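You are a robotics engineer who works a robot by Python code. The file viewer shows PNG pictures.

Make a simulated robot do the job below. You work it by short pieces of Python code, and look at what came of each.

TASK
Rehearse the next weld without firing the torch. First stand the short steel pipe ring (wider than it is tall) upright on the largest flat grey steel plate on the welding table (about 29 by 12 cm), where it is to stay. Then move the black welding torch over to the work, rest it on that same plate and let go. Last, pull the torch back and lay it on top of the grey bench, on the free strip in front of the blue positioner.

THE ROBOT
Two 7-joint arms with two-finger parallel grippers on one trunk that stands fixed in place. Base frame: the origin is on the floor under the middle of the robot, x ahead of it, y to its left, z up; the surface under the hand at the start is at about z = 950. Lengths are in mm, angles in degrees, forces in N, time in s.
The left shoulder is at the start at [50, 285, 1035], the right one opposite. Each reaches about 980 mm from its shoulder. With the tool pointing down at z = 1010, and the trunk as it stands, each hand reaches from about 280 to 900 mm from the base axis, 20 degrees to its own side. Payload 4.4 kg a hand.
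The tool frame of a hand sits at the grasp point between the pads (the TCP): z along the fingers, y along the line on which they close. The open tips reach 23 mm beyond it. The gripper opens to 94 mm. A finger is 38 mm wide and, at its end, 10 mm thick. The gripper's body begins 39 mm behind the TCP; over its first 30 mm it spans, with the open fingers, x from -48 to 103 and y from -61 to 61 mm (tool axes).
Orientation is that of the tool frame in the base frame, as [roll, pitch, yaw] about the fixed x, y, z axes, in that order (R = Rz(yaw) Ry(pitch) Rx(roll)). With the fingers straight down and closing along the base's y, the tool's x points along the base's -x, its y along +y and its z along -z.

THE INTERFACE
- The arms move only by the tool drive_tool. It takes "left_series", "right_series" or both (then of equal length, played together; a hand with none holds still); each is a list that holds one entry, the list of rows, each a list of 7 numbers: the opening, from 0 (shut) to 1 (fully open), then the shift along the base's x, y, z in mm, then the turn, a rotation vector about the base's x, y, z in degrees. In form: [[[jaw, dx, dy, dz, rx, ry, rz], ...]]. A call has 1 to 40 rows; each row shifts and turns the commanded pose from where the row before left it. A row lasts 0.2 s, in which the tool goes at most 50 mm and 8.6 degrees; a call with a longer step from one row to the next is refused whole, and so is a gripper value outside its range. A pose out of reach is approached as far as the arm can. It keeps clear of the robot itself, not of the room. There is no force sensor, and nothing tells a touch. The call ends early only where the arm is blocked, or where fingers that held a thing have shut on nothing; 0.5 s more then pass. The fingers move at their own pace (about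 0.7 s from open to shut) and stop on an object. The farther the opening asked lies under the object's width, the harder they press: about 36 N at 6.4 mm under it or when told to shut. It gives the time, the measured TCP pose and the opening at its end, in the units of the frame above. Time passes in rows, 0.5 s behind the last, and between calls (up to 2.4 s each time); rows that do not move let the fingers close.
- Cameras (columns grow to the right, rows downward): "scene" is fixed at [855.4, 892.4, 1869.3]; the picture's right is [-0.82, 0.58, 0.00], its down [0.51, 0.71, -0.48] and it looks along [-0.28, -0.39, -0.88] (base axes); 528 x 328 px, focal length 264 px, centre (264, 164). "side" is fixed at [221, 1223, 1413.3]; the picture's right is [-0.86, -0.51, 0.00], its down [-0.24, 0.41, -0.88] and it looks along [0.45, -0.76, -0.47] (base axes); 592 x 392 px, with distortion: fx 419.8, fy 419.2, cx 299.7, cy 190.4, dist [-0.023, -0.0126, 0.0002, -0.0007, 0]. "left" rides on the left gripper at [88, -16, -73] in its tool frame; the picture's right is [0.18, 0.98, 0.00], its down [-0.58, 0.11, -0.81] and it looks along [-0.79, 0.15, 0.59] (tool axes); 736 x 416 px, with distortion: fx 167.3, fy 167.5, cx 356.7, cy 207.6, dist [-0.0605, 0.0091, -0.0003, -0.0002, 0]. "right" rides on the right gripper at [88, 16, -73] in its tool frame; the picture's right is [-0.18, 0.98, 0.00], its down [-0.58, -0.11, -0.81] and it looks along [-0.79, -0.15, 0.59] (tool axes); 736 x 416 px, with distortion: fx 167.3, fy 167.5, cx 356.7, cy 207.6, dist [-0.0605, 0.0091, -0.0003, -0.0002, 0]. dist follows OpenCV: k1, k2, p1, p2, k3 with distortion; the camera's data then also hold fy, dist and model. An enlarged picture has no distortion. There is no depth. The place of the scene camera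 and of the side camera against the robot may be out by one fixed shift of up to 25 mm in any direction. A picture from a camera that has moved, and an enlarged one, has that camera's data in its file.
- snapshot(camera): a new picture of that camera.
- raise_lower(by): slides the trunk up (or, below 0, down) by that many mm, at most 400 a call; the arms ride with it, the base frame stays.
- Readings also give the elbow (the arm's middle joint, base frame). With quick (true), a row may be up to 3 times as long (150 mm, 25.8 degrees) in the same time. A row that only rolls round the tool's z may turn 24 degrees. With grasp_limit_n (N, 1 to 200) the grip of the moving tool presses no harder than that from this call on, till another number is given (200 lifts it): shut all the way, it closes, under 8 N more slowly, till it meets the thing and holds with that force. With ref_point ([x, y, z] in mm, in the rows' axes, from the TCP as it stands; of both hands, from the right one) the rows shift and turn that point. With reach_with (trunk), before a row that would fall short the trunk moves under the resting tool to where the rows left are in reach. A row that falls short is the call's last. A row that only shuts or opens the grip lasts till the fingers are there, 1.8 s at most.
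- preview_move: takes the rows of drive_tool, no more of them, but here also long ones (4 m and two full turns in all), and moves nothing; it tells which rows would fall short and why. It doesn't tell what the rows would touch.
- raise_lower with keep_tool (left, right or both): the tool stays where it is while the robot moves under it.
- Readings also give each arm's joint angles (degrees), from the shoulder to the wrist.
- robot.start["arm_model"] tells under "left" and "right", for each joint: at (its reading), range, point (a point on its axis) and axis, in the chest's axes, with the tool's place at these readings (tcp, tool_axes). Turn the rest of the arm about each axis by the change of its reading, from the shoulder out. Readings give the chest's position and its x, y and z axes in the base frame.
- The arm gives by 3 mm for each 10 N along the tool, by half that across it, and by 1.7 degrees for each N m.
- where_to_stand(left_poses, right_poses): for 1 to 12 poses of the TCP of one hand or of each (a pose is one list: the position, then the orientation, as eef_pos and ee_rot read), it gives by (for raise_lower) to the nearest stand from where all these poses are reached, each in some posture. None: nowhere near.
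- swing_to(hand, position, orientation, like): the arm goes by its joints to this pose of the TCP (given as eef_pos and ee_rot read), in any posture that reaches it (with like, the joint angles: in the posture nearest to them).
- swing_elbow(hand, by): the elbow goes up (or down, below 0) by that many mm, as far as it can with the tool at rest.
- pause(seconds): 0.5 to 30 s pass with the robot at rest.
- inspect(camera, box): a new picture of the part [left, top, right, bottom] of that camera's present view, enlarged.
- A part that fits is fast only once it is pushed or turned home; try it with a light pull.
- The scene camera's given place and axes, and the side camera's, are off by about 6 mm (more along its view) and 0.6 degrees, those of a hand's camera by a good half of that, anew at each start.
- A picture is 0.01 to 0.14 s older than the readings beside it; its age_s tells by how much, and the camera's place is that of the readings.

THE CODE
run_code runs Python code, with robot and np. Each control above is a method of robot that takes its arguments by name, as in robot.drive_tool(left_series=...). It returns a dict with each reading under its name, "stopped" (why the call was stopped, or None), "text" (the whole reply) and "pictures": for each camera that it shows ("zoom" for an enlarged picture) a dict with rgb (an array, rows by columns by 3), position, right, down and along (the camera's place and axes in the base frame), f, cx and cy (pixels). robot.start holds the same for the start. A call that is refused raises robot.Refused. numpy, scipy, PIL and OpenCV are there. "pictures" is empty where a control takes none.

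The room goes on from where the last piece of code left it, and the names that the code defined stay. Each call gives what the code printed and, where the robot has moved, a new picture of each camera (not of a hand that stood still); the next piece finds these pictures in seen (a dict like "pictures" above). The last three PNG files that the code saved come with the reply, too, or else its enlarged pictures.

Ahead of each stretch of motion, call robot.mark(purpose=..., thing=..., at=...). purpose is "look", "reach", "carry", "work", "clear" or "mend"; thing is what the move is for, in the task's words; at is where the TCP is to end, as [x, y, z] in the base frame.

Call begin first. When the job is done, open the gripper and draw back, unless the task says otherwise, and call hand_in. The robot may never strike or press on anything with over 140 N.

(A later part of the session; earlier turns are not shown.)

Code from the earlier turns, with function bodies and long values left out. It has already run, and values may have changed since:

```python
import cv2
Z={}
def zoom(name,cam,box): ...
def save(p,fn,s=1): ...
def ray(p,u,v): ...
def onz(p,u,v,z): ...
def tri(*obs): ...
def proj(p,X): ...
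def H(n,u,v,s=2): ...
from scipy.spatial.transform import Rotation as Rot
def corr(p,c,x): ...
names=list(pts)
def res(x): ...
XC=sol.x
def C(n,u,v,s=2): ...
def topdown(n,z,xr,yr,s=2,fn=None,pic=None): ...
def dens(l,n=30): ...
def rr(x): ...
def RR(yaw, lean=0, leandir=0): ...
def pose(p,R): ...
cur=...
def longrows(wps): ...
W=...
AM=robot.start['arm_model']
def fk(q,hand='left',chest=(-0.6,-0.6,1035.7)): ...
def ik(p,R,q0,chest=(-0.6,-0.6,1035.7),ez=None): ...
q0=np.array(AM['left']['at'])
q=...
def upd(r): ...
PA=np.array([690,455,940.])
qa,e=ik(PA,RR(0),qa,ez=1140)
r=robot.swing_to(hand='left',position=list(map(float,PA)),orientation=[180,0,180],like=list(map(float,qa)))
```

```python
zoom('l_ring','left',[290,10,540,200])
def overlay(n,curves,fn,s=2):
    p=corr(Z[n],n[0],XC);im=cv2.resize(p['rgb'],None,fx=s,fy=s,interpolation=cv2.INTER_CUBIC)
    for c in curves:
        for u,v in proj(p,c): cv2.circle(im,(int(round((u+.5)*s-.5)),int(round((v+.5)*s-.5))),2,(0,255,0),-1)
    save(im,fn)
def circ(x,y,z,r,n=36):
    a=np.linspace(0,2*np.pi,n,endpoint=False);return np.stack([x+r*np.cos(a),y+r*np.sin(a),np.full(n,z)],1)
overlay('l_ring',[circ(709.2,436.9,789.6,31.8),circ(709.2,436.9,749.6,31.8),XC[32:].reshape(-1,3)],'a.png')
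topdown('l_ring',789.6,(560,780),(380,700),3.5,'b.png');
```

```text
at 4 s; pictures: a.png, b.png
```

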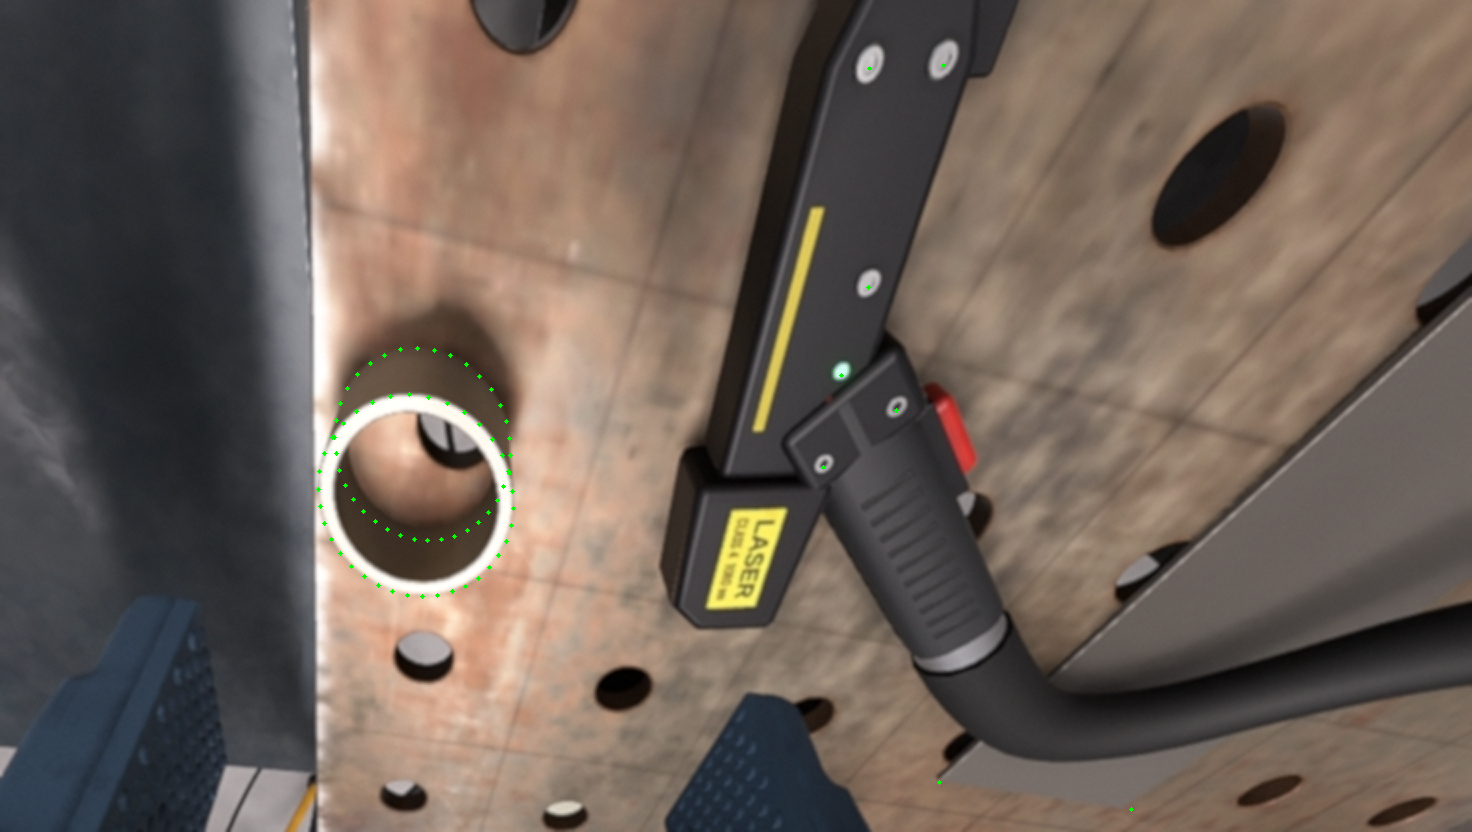

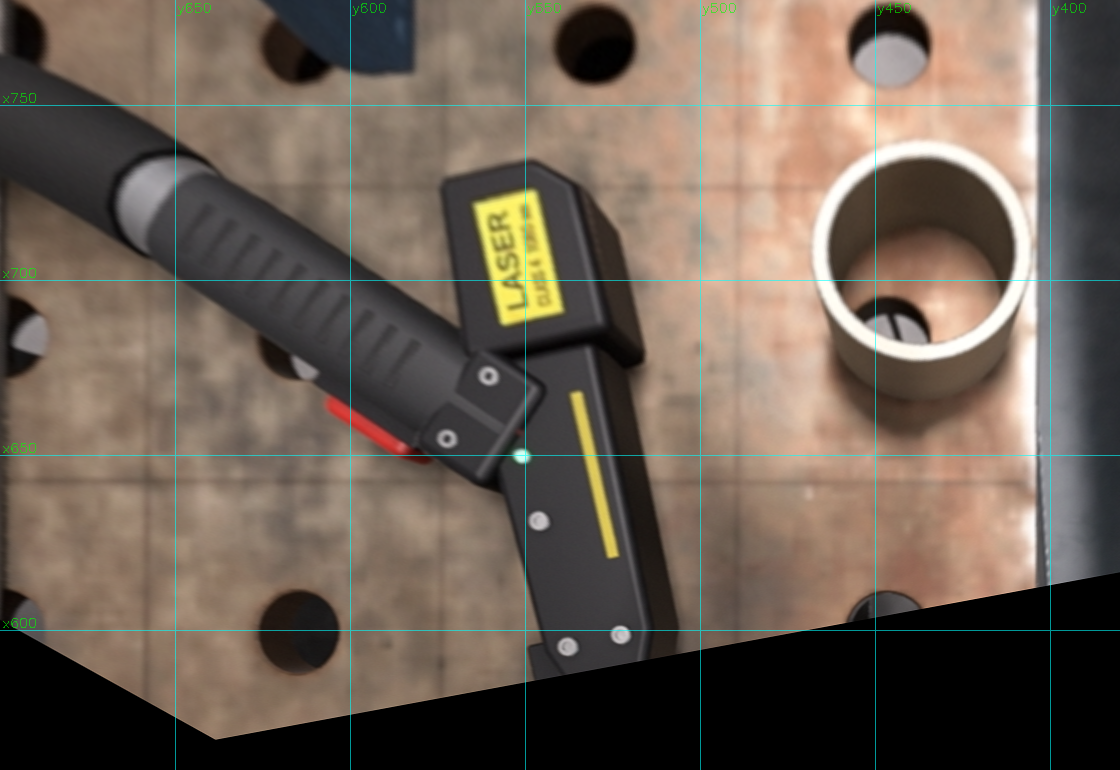

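```python
from scipy.spatial.transform import Slerp
from scipy.ndimage import gaussian_filter1d
def plan(wps,step=38,jaw=None,blend=15,rot=7.0):
    # smooth path through waypoints, eased at both ends; jaw changes on the way
    P=np.array([cur['p']]+[w[0] for w in wps],float)
    RV=np.array([np.zeros(3)]+[(w[1]*cur['R'].inv()).as_rotvec(degrees=True) for w in wps])
    seg=np.maximum(np.linalg.norm(np.diff(P,axis=0),axis=1),np.linalg.norm(np.diff(RV,axis=0),axis=1)*step/rot)
    s=np.concatenate([[0],np.cumsum(seg)]);L=s[-1];ss=np.linspace(0,L,max(int(L),8))
    D=np.stack([np.interp(ss,s,c) for c in np.hstack([P,RV]).T],1)
    if blend and len(wps)>1:
        k=min(len(D)-1,4*blend);E=np.concatenate([2*D[0]-D[k:0:-1],D,2*D[-1]-D[-2:-k-2:-1]])
        D=gaussian_filter1d(E,blend,axis=0)[k:k+len(D)];D[-1]=np.hstack([P[-1],RV[-1]])
    n=2
    while True:
        v=np.minimum(1,np.minimum((np.arange(n)+1)/3,(n-np.arange(n)-0.4)/3.6))
        if v.sum()*step>=L:break
        n+=1
    t=np.cumsum(v)/v.sum()*L
    Q=np.stack([np.interp(t,ss,c) for c in D.T],1)
    rows=[];p,R=cur['p'],cur['R'];j1=cur['j'] if jaw is None else jaw
    for i,q in enumerate(Q):
        S=Rot.from_rotvec(q[3:],degrees=True)*cur['R']
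        j=j1(q[:3]) if callable(j1) else j1
        rows.append([float(j)]+list(map(float,q[:3]-p))+list(map(float,(S*R.inv()).as_rotvec(degrees=True))));p,R=q[:3],S
    return rows
def run(rows,**kw):
    r=robot.drive_tool(left_series=[rows],**kw)
    for w in rows:
        cur['p']=cur['p']+w[1:4];cur['R']=Rot.from_rotvec(w[4:],degrees=True)*cur['R'];cur['j']=w[0]
    print(r['text'] if r['stopped'] else '\n'.join(l for l in r['text'].split('\n') if not l.startswith(('right','chest axes'))));print('stopped:',r['stopped'],'| aim',cur['p'],cur['R'].as_euler('xyz',degrees=True))
    return r
def still(j,n=1): return [[float(j),0,0,0,0,0,0] for _ in range(n)]
cur['p']=PA.copy();cur['R']=RR(0)
rows=plan([([708.6,437,850],RR(0)),([708.6,437,786],RR(0))],step=32)+still(0,1)
r=run(rows)
```

```text
t: 7.8
left_eef_pos: [710.7, 436.1, 784.1]
left_ee_rot: [180.0, -0.2, 179.8]
left_finger_gap: 62.7
left_joint angles: [97.3, 45.9, -115.6, 72.7, 101.4, -72.5, 23.8]
left_elbow: [354.0, 571.2, 1067.0]
left joints allow a turn about the tool's z of: [190.0, -150.0]
trunk travel left (down, up): [-115.0, 449.0]
chest position: [-0.4, -0.5, 1035.6]
stopped: None | aim [708.6 437.  786. ] [180.   0. 180.]
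at 8 s; pictures: scene, left, side
```

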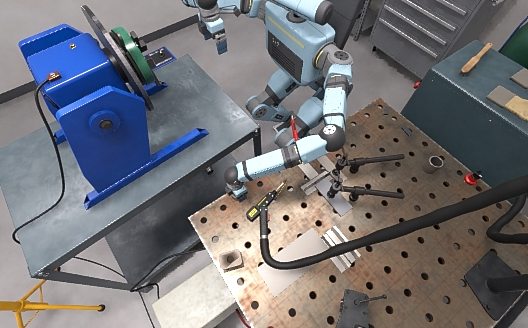

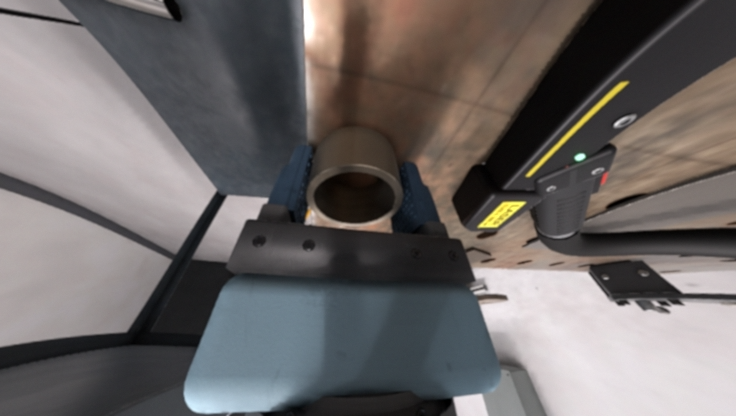

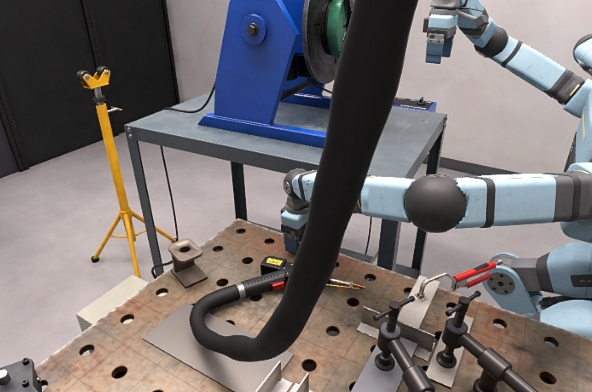

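```python
zoom('l_held','left',[280,100,440,240])
Rgrip=dict(p=np.array(r['left_eef_pos']))
robot.mark(purpose='carry',thing='short steel pipe ring',at=[575,780,791])
upd(r)
rows=plan([([708,442,852],RR(0)),([582,745,852],RR(0)),([575,776,812],RR(0))],step=40,blend=18)
r=run(rows)
```

```text
t: 11.0
left_eef_pos: [572.0, 776.1, 814.2]
left_ee_rot: [-179.7, 0.2, -180.0]
left_finger_gap: 62.7
left_joint angles: [101.7, 72.8, -116.2, 63.3, 100.3, -78.1, -11.4]
left_elbow: [188.9, 676.5, 1052.9]
left joints allow a turn about the tool's z of: [160.0, -180.0]
trunk travel left (down, up): [-115.0, 449.0]
chest position: [-0.4, -0.3, 1035.6]
stopped: None | aim [575. 776. 812.] [180.   0. 180.]
at 11 s; pictures: scene, left, side, 049_zoom.png
```

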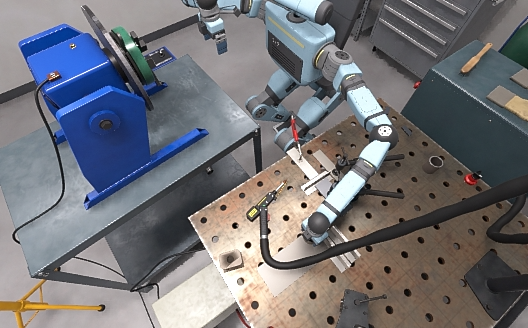

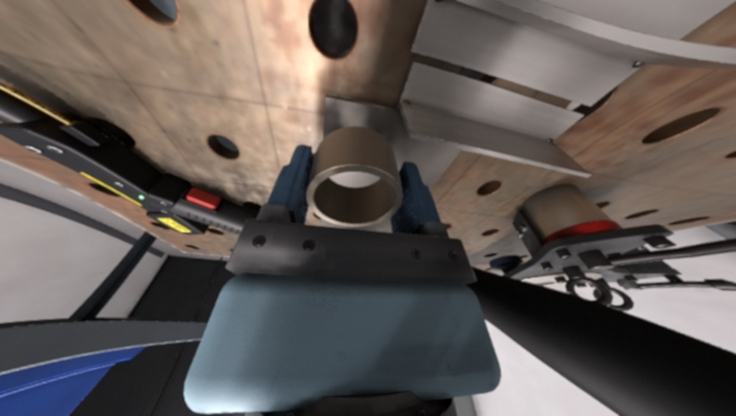

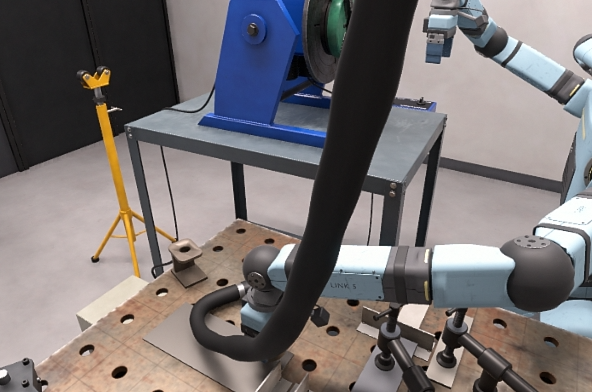

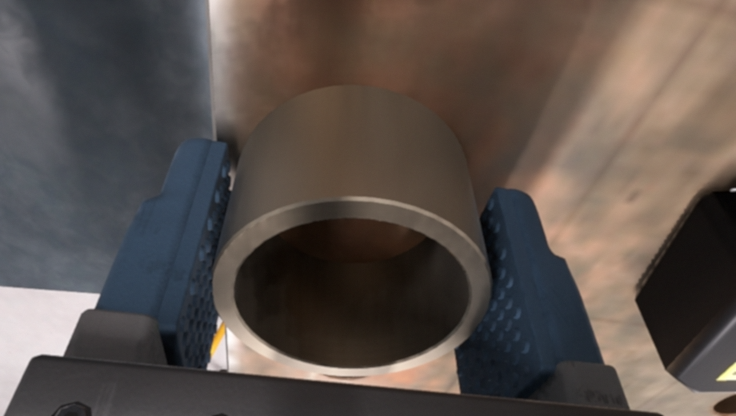

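```python
cur['p']=np.array([572.9,776.9,813.9]);cur['R']=RR(0)
zoom('l_pl2','left',[280,70,460,240])
T=np.array(r['left_eef_pos'])
def line(a,b,n=30): return np.linspace(np.array(a,float),np.array(b,float),n)
pl=[[535.5,745.2,756.5],[822.9,743.5,753.5],[822,869.4,753.5],[535.5,870,756.5]]
PL=[line(pl[i],pl[(i+1)%4]) for i in range(4)]
overlay('l_pl2',[circ(T[0]-2,T[1],T[2]+5.5,31.5),circ(T[0]-2,T[1],T[2]-34.5,31.5)]+PL,'a.png')
save(zoom('s_pl2','scene',[270,195,380,275]),'b.png',2)
save(zoom('d_pl2','side',[190,230,480,392]),'c.png',2)
```

```text
at 11 s; pictures: a.png, b.png, c.png
```

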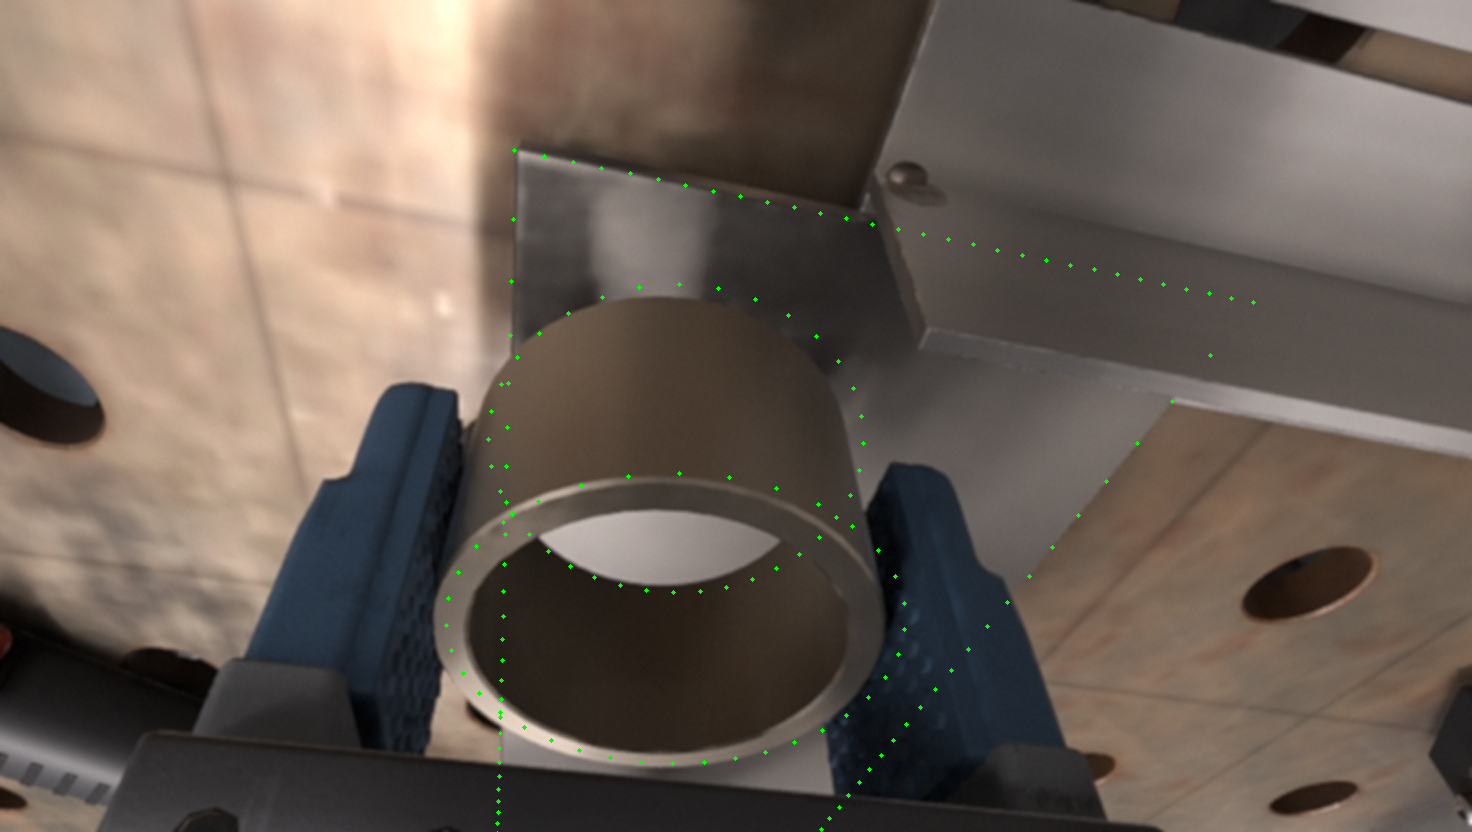

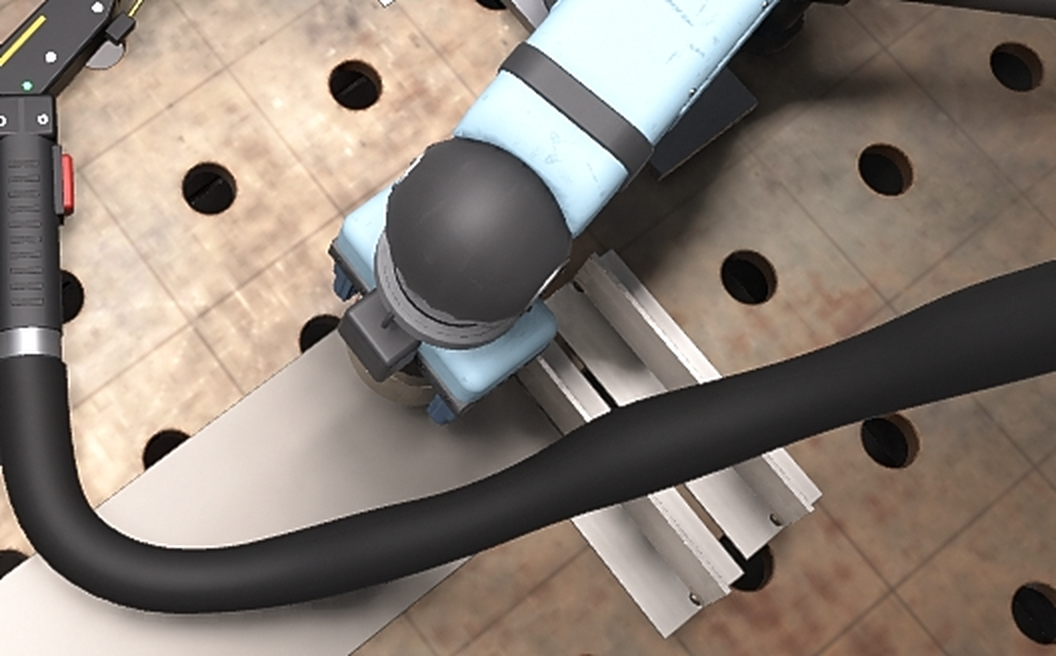

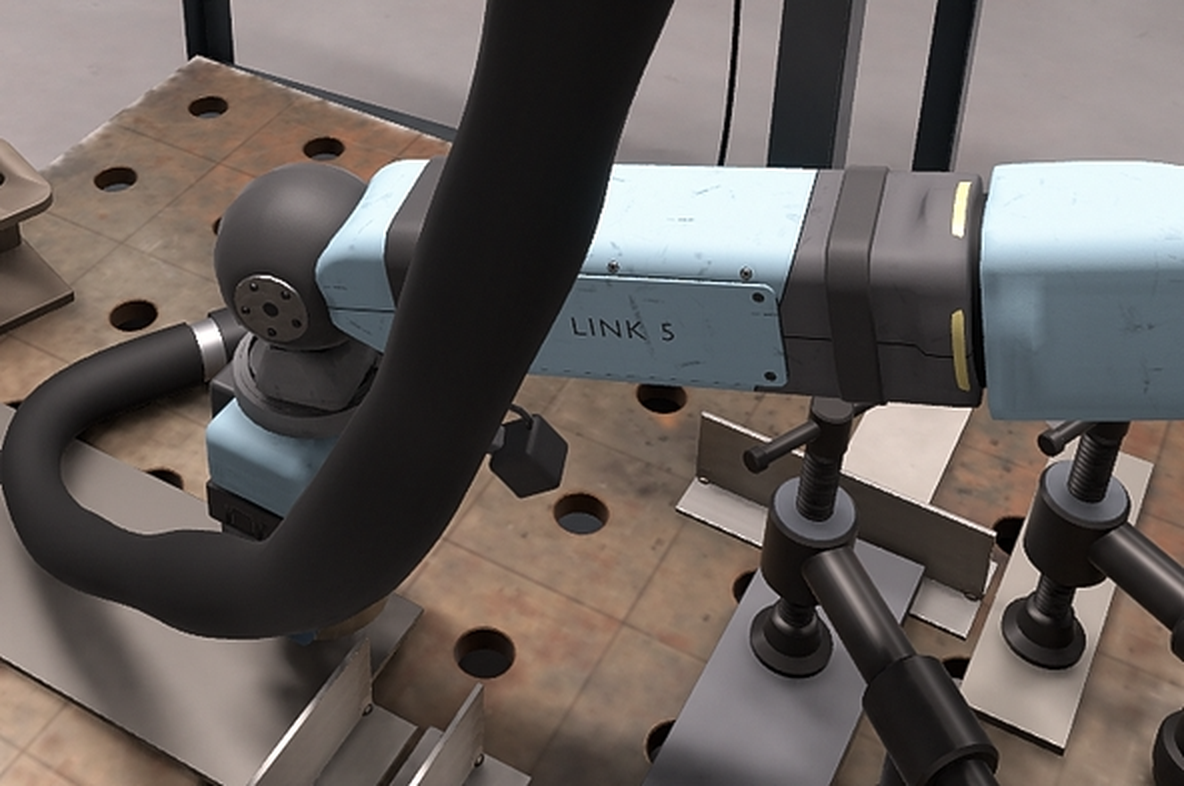

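```python
p=cur['p']
rows=plan([(p+[3,7.5,-12],RR(0)),(p+[3,7.5,-24.2],RR(0))],step=12,blend=2)
r=run(rows)
robot.mark(purpose='clear',thing='short steel pipe ring',at=[574,779,850])
r=run(still(0.82))
zoom('l_rel','left',[280,70,460,240]);
```

```text
t: 12.2
left_eef_pos: [575.1, 783.7, 791.7]
left_ee_rot: [-179.8, 0.1, -180.0]
left_finger_gap: 62.7
left_joint angles: [98.3, 71.3, -115.9, 60.2, 101.8, -75.7, -13.2]
left_elbow: [202.2, 676.6, 1049.1]
left joints allow a turn about the tool's z of: [160.0, -180.0]
trunk travel left (down, up): [-115.0, 449.0]
chest position: [-0.7, -0.7, 1035.7]
stopped: None | aim [575.9 784.4 789.7] [180.   0. 180.]
t: 13.8
left_eef_pos: [576.5, 784.6, 789.9]
left_ee_rot: [179.8, 0.4, -179.9]
left_finger_gap: 77.6
left_joint angles: [99.4, 71.2, -117.8, 60.6, 102.1, -74.8, -13.0]
left_elbow: [200.8, 676.6, 1049.5]
left joints allow a turn about the tool's z of: [160.0, -180.0]
trunk travel left (down, up): [-115.0, 449.0]
chest position: [-0.0, 0.7, 1034.8]
stopped: None | aim [575.9 784.4 789.7] [180.   0. 180.]
at 14 s; pictures: scene, left, side, 057_zoom.png
```

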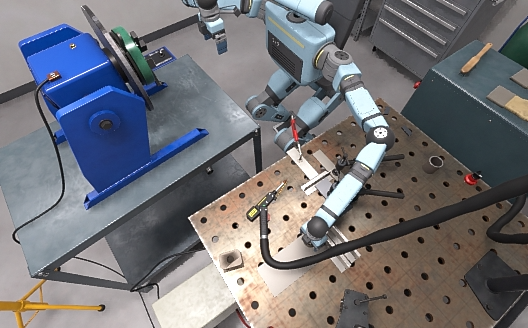

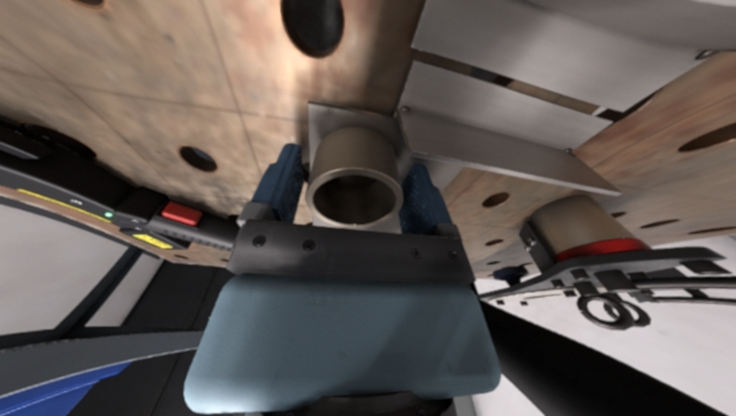

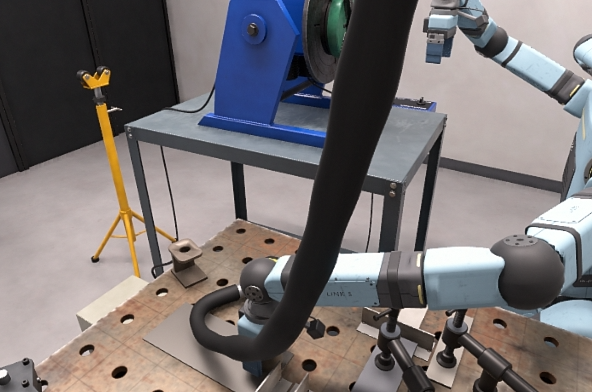

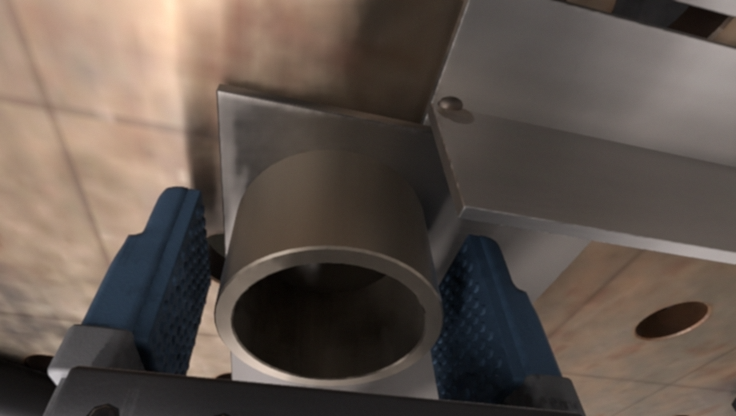

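```python
TH=12.6;LEAN=12
robot.mark(purpose='reach',thing='black welding torch',at=[622,539,779])
p=cur['p']
rows=plan([(p+[0,-1,52],RR(0)),([580,750,865],RR(1)),([612,560,865],RR(TH,LEAN,TH)),([616,538,840],RR(TH,LEAN,TH))],step=38,blend=10,jaw=lambda q:0.82 if q[1]>740 else 0.7)
r=run(rows)
zoom('l_t3','left',[230,20,500,230])
topdown('l_t3',784,(540,720),(480,650),5,'a.png');
save(Z['l_t3'],'b.png',2)
save(zoom('s_3','scene',[240,200,430,328]),'c.png',2)
```

```text
t: 16.6
left_eef_pos: [615.4, 537.4, 840.5]
left_ee_rot: [179.9, 12.2, -167.2]
left_finger_gap: 65.6
left_joint angles: [107.2, 68.7, -117.3, 94.5, 87.7, -68.7, 38.6]
left_elbow: [214.8, 667.8, 1076.7]
left joints allow a turn about the tool's z of: [210.0, -130.0]
trunk travel left (down, up): [-115.0, 449.0]
chest position: [-0.1, -0.6, 1036.3]
stopped: None | aim [616. 538. 840.] [ 180.    12.  -167.4]
at 17 s; pictures: scene, left, side, a.png, b.png, c.png
```

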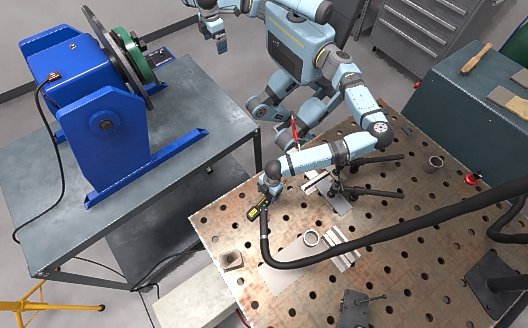

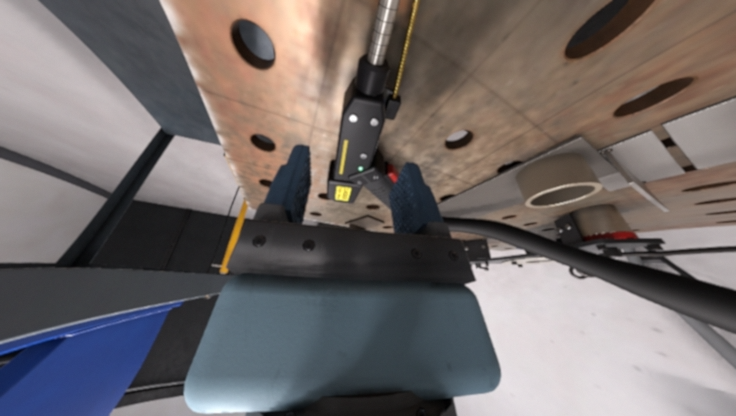

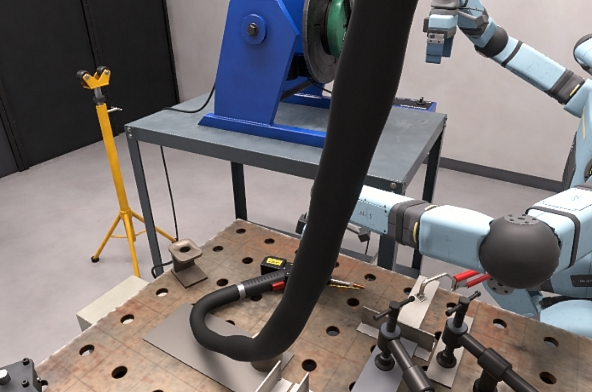

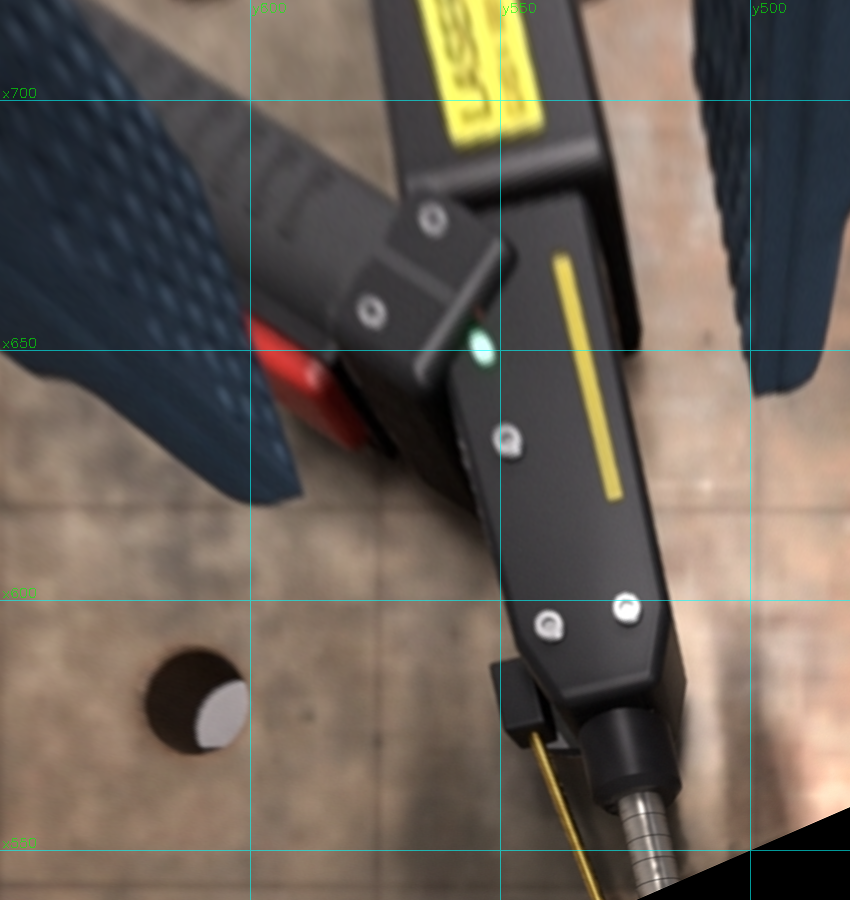

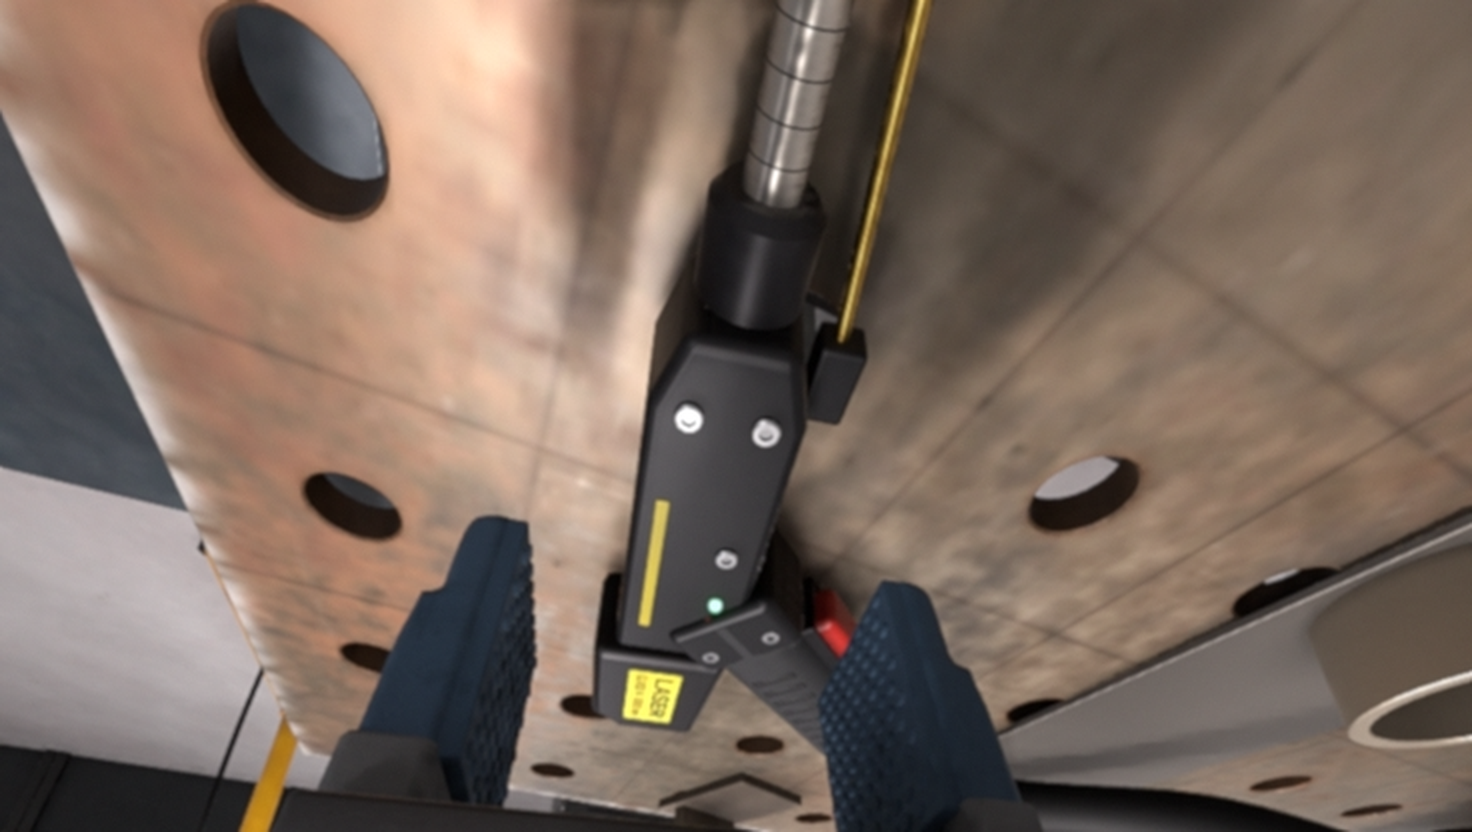

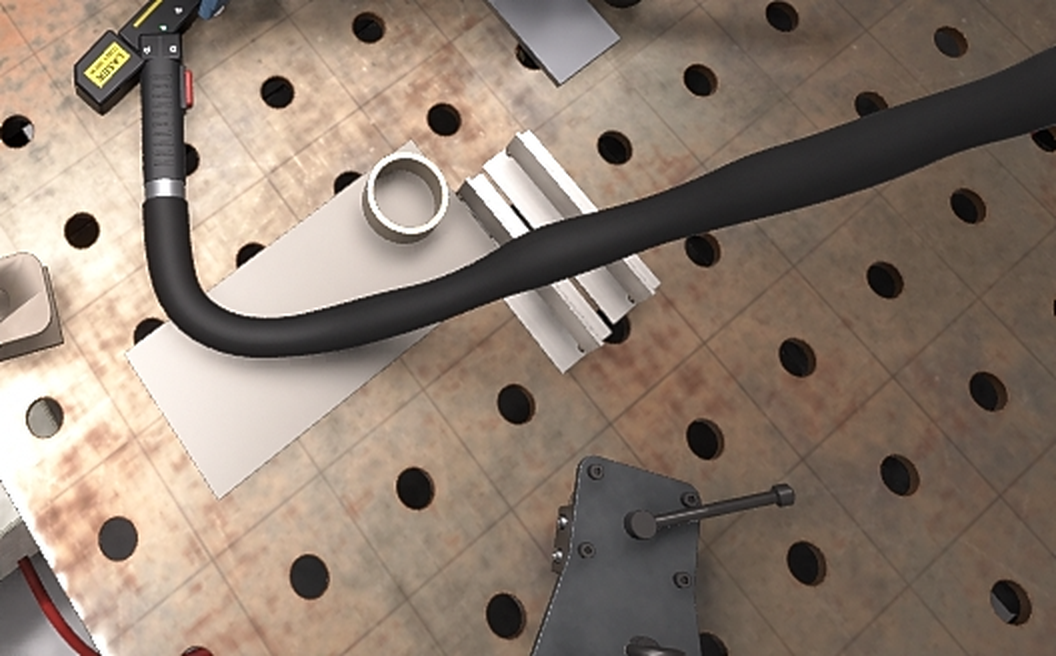

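```python
G0=np.array([620,538.5]);a=np.radians(TH);U=np.array([[np.cos(a),np.sin(a)],[-np.sin(a),np.cos(a)]])
def loc(X): return (U@(np.array(X)[:2]-G0)).round(1)
for nm,o in {'bracket':[C('l_t3',838,423),C('s_torch',661,357)],'block':[C('l_t3',772,603),C('s_torch',570,436),C('l_ring',897,343)],'trig':[C('l_t3',829,627),C('s_torch',589,527)]}.items():
    X,e=tri(*o);print(nm,X,e,loc(X))
for u,v in [(645,410),(618,635),(806,430),(757,592)]: print(loc(onz(*C('l_t3',u,v),782)))
print('fixture',tri(C('s_3',596,471),C('l_plate',1052,672)),tri(C('s_3',689,498),C('l_plate',1200,632)))
print('fix foot',[onz(*C('r_hose',u,v),752) for u,v in [(903,696),(1106,595)]])
print('fix side bolts',tri(C('s_3',565,521),C('r_hose',1107,630)),tri(C('s_3',558,559),C('r_hose',968,697)))
print('ring',onz(*C('s_3',408,192),796))
```

```text
bracket [594.3 558.4 771.7] [0.4, 0.4] [-20.7  25. ]
block [642.2 567.1 783.3] [1.0, 0.5, 1.3] [27.9 23.1]
trig [654.9 596.5 775. ] [0.6, 0.6] [46.7 49. ]
[-22.6 -17.4]
[ 57.5 -18.5]
[-25.1  15.4]
[26.9 19. ]
fixture (array([ 613.3, 1000.1,  864.1]), [1.3, 1.3]) (array([ 576.2, 1046.2,  867.2]), [2.3, 2.3])
fix foot [array([ 899.94, 1051.55,  752.  ]), array([ 838.2 , 1089.88,  752.  ])]
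fix side bolts (array([720.9, 970.7, 868.4]), [78.1, 78.1]) (array([750.6, 973.4, 864.4]), [93.6, 93.6])
ring [576.21 779.91 796.  ]
at 17 s; pictures: none, as the robot has not moved
```

```python
RG=RR(TH,LEAN,TH)
TH2=21;R2=RR(TH2,LEAN,TH2)
print(robot.preview_move(left_series=[longrows([([622,539,780],RG),([622,539,820],RG),([698,752,820],R2),([698,752,783],R2),([690,748,860],R2)])])['text'])
rows=plan([([622,539,812],RG),([622.3,539,780.5],RG)],step=20,blend=5)+still(0)
r=run(rows)
Tgrip=r
save(zoom('l_g1','left',[230,20,500,250]),'a.png',2)
```

```text
every row is in reach
t: 18.6
left_eef_pos: [622.1, 540.2, 780.6]
left_ee_rot: [179.9, 12.2, -167.2]
left_finger_gap: 36.4
left_joint angles: [100.6, 66.8, -117.6, 91.6, 85.8, -62.5, 39.0]
left_elbow: [231.3, 666.1, 1058.8]
left joints allow a turn about the tool's z of: [210.0, -130.0]
trunk travel left (down, up): [-115.0, 449.0]
chest position: [-0.1, -0.6, 1036.3]
stopped: None | aim [622.3 539.  780.5] [-180.    12.  -167.4]
at 19 s; pictures: scene, left, side, a.png
```

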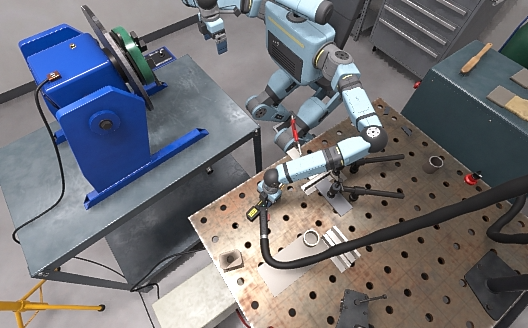

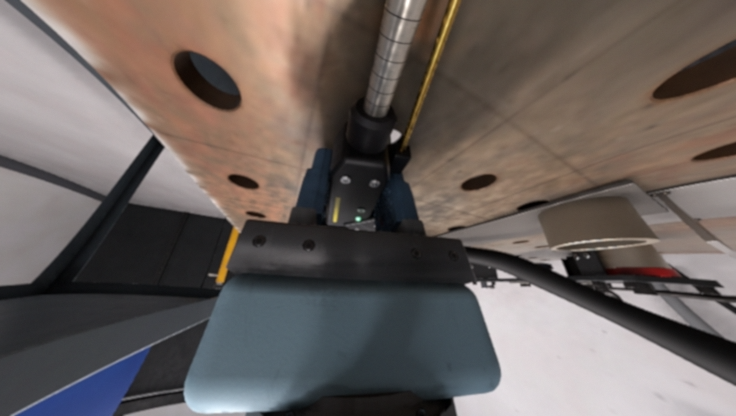

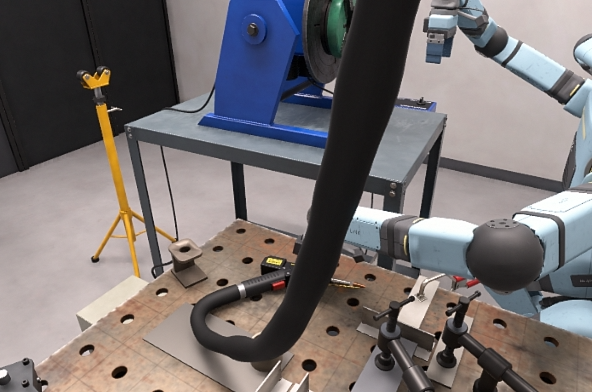

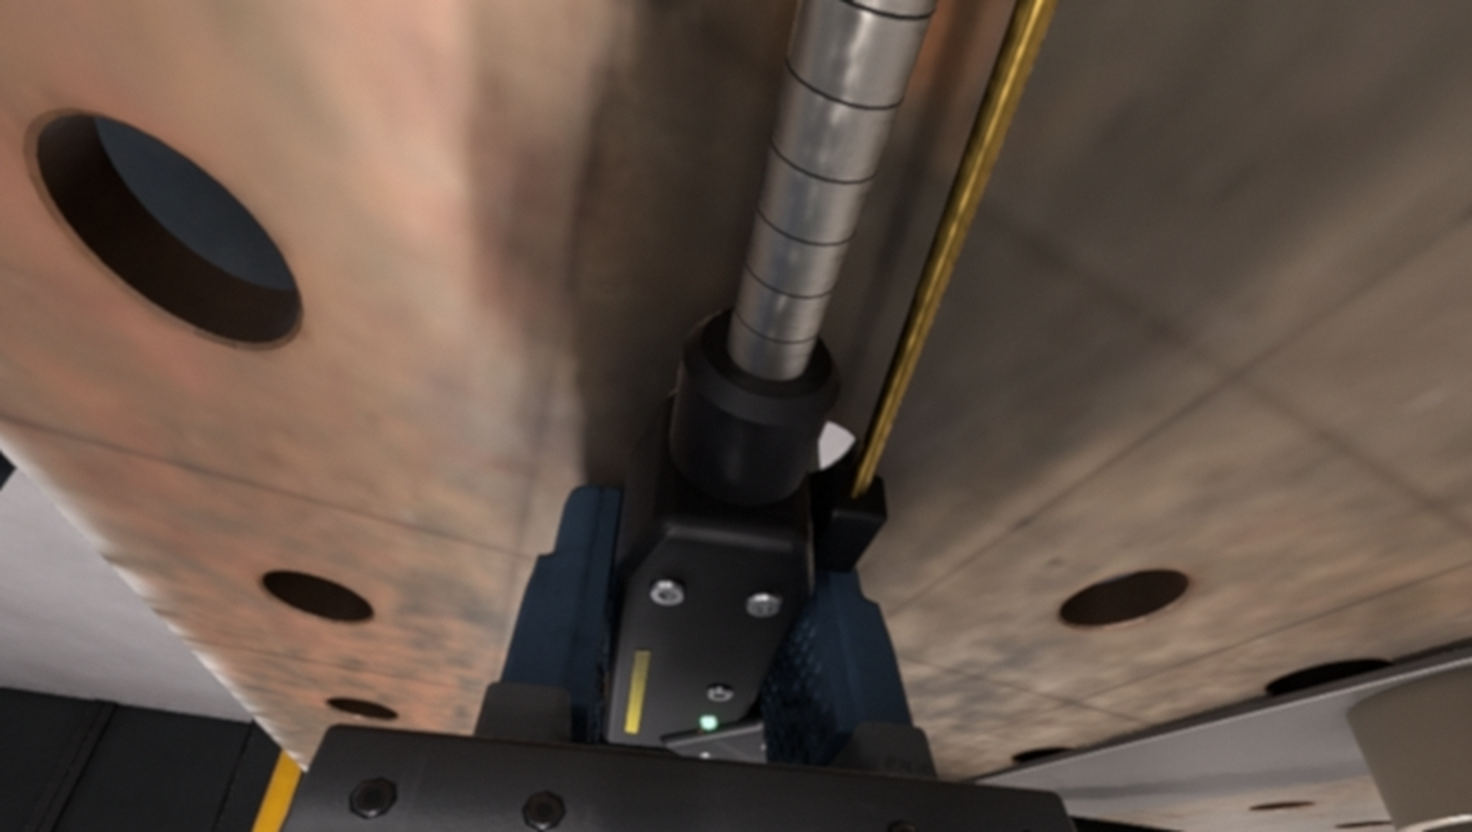

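```python
robot.mark(purpose='carry',thing='black welding torch',at=[698,752,785])
rows=plan([([624,543,825],RG),([655,630,828],RR(16,LEAN,16))],step=24,blend=10)
r=run(rows)
save(zoom('l_g2','left',[230,20,500,250]),'a.png',2)
save(zoom('s_4','scene',[220,170,430,328]),'b.png',2)
save(zoom('d_4','side',[60,180,400,392]),'c.png',2)
```

```text
t: 20.4
left_eef_pos: [652.6, 623.3, 828.3]
left_ee_rot: [-180.0, 12.4, -164.2]
left_finger_gap: 0.2
left_joint angles: [103.8, 66.6, -116.6, 78.9, 92.3, -66.4, 27.8]
left_elbow: [231.0, 663.1, 1069.8]
right_eef_pos: [509.2, 40.2, 1224.9]
right_ee_rot: [-179.9, 0.1, 180.0]
right_finger_gap: 94.1
right_joint angles: [113.7, 6.2, -70.4, 77.9, -69.5, 115.1, -99.6]
right_elbow: [432.2, -310.2, 1204.5]
left joints allow a turn about the tool's z of: [200.0, -140.0]
trunk travel left (down, up): [-115.0, 449.0]
chest position: [0.0, -0.6, 1036.0]
chest axes: [[1.0, 0.0, -0.0001], [0.0, 1.0, -0.0002], [0.0001, 0.0002, 1.0]]
stopped in row 8 (left hand): the held thing left the tool; the commanded pose is now the measured one
stopped: stopped in row 8 (left hand): the held thing left the tool; the commanded pose is now the measured one | aim [655. 630. 828.] [ 180.   12. -164.]
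at 20 s; pictures: scene, left, side, a.png, b.png, c.png
```

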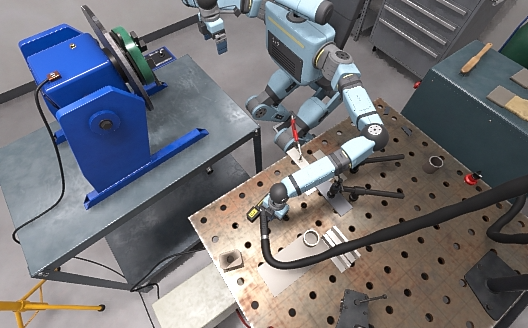

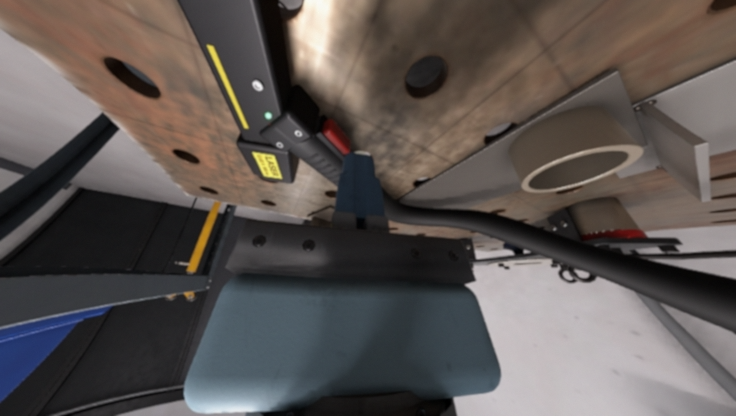

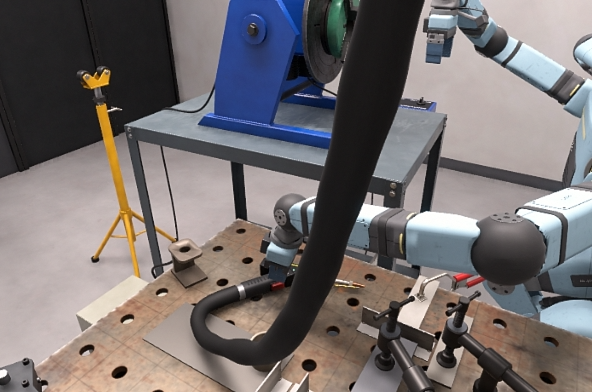

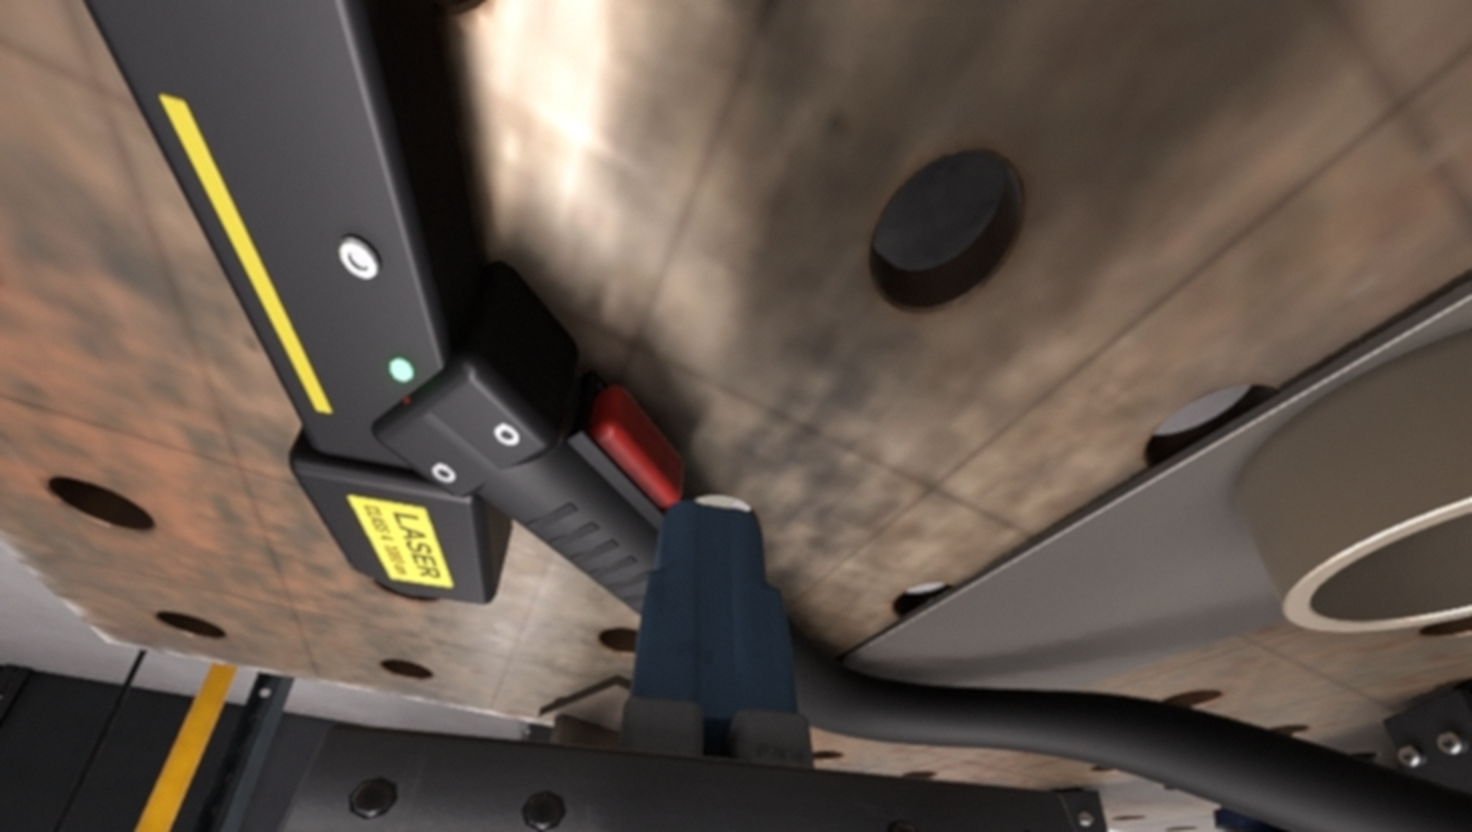

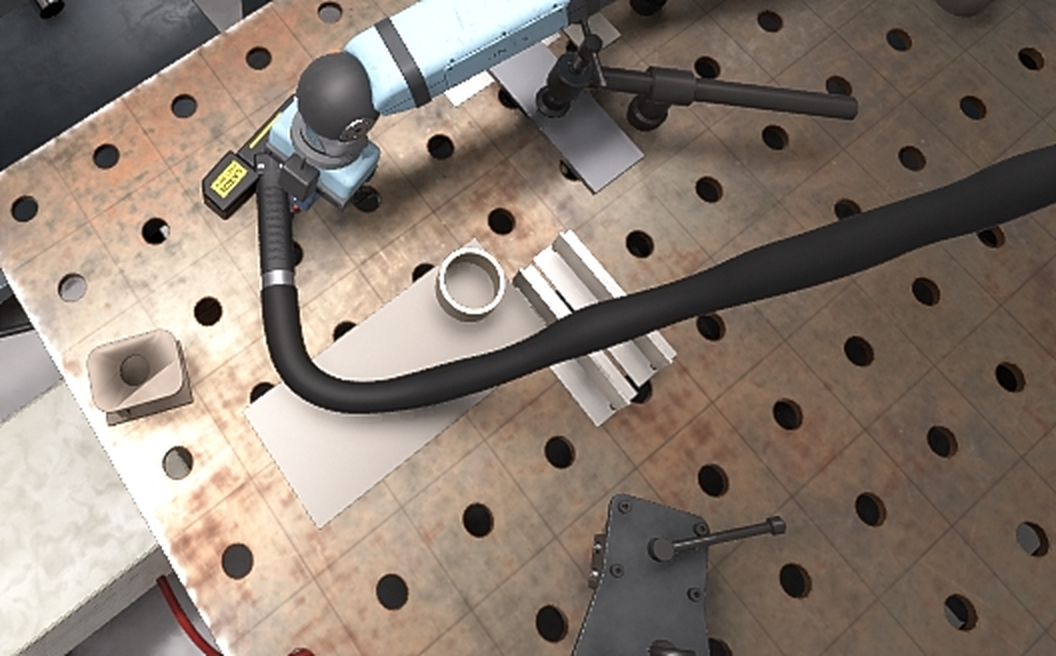

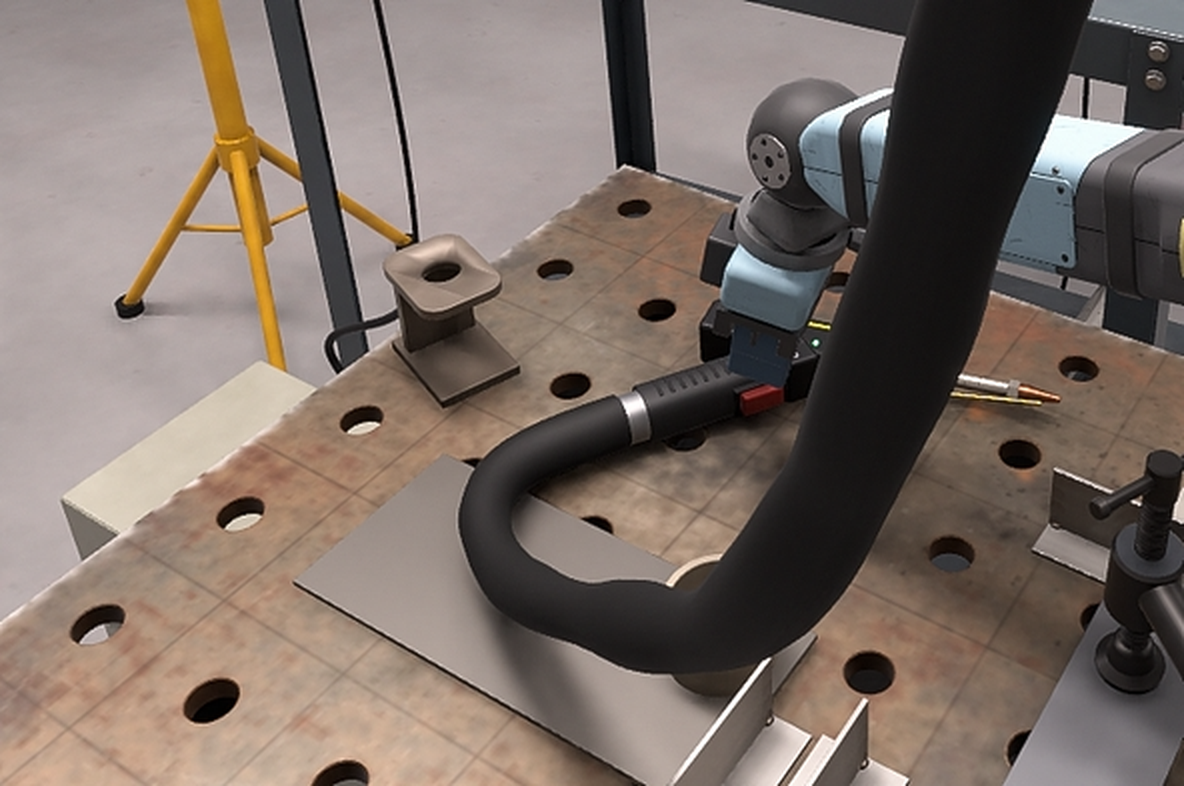

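```python
upd(r);cur['j']=0
for nm,(u,v,z) in {'sc1':(443,473,786.1),'sc2':(506,434,786.2),'sc5':(359,257,784.8),'led':(401,370,784.1)}.items(): print(nm,onz(*C('l_g2',u,v),z),XC[32+3*names.index(nm):][:3])
print('tip',onz(*C('d_4',1059,399),768.6))
save(zoom('s_5','scene',[235,190,300,250]),'a.png',2)
topdown('s_5',769,(620,800),(520,760),4.5,'b.png');
save(zoom('d_5','side',[215,245,315,310]),'c.png',2)
```

```text
sc1 [675.42 564.17 786.1 ] [674.65 562.84 786.14]
sc2 [656.6  575.69 786.2 ] [656.36 574.98 786.26]
sc5 [633.02 549.47 784.8 ] [632.62 548.92 784.83]
led [652.64 555.14 784.1 ] [651.99 554.53 784.11]
tip [491.25 505.82 768.6 ]
at 20 s; pictures: a.png, b.png, c.png
```

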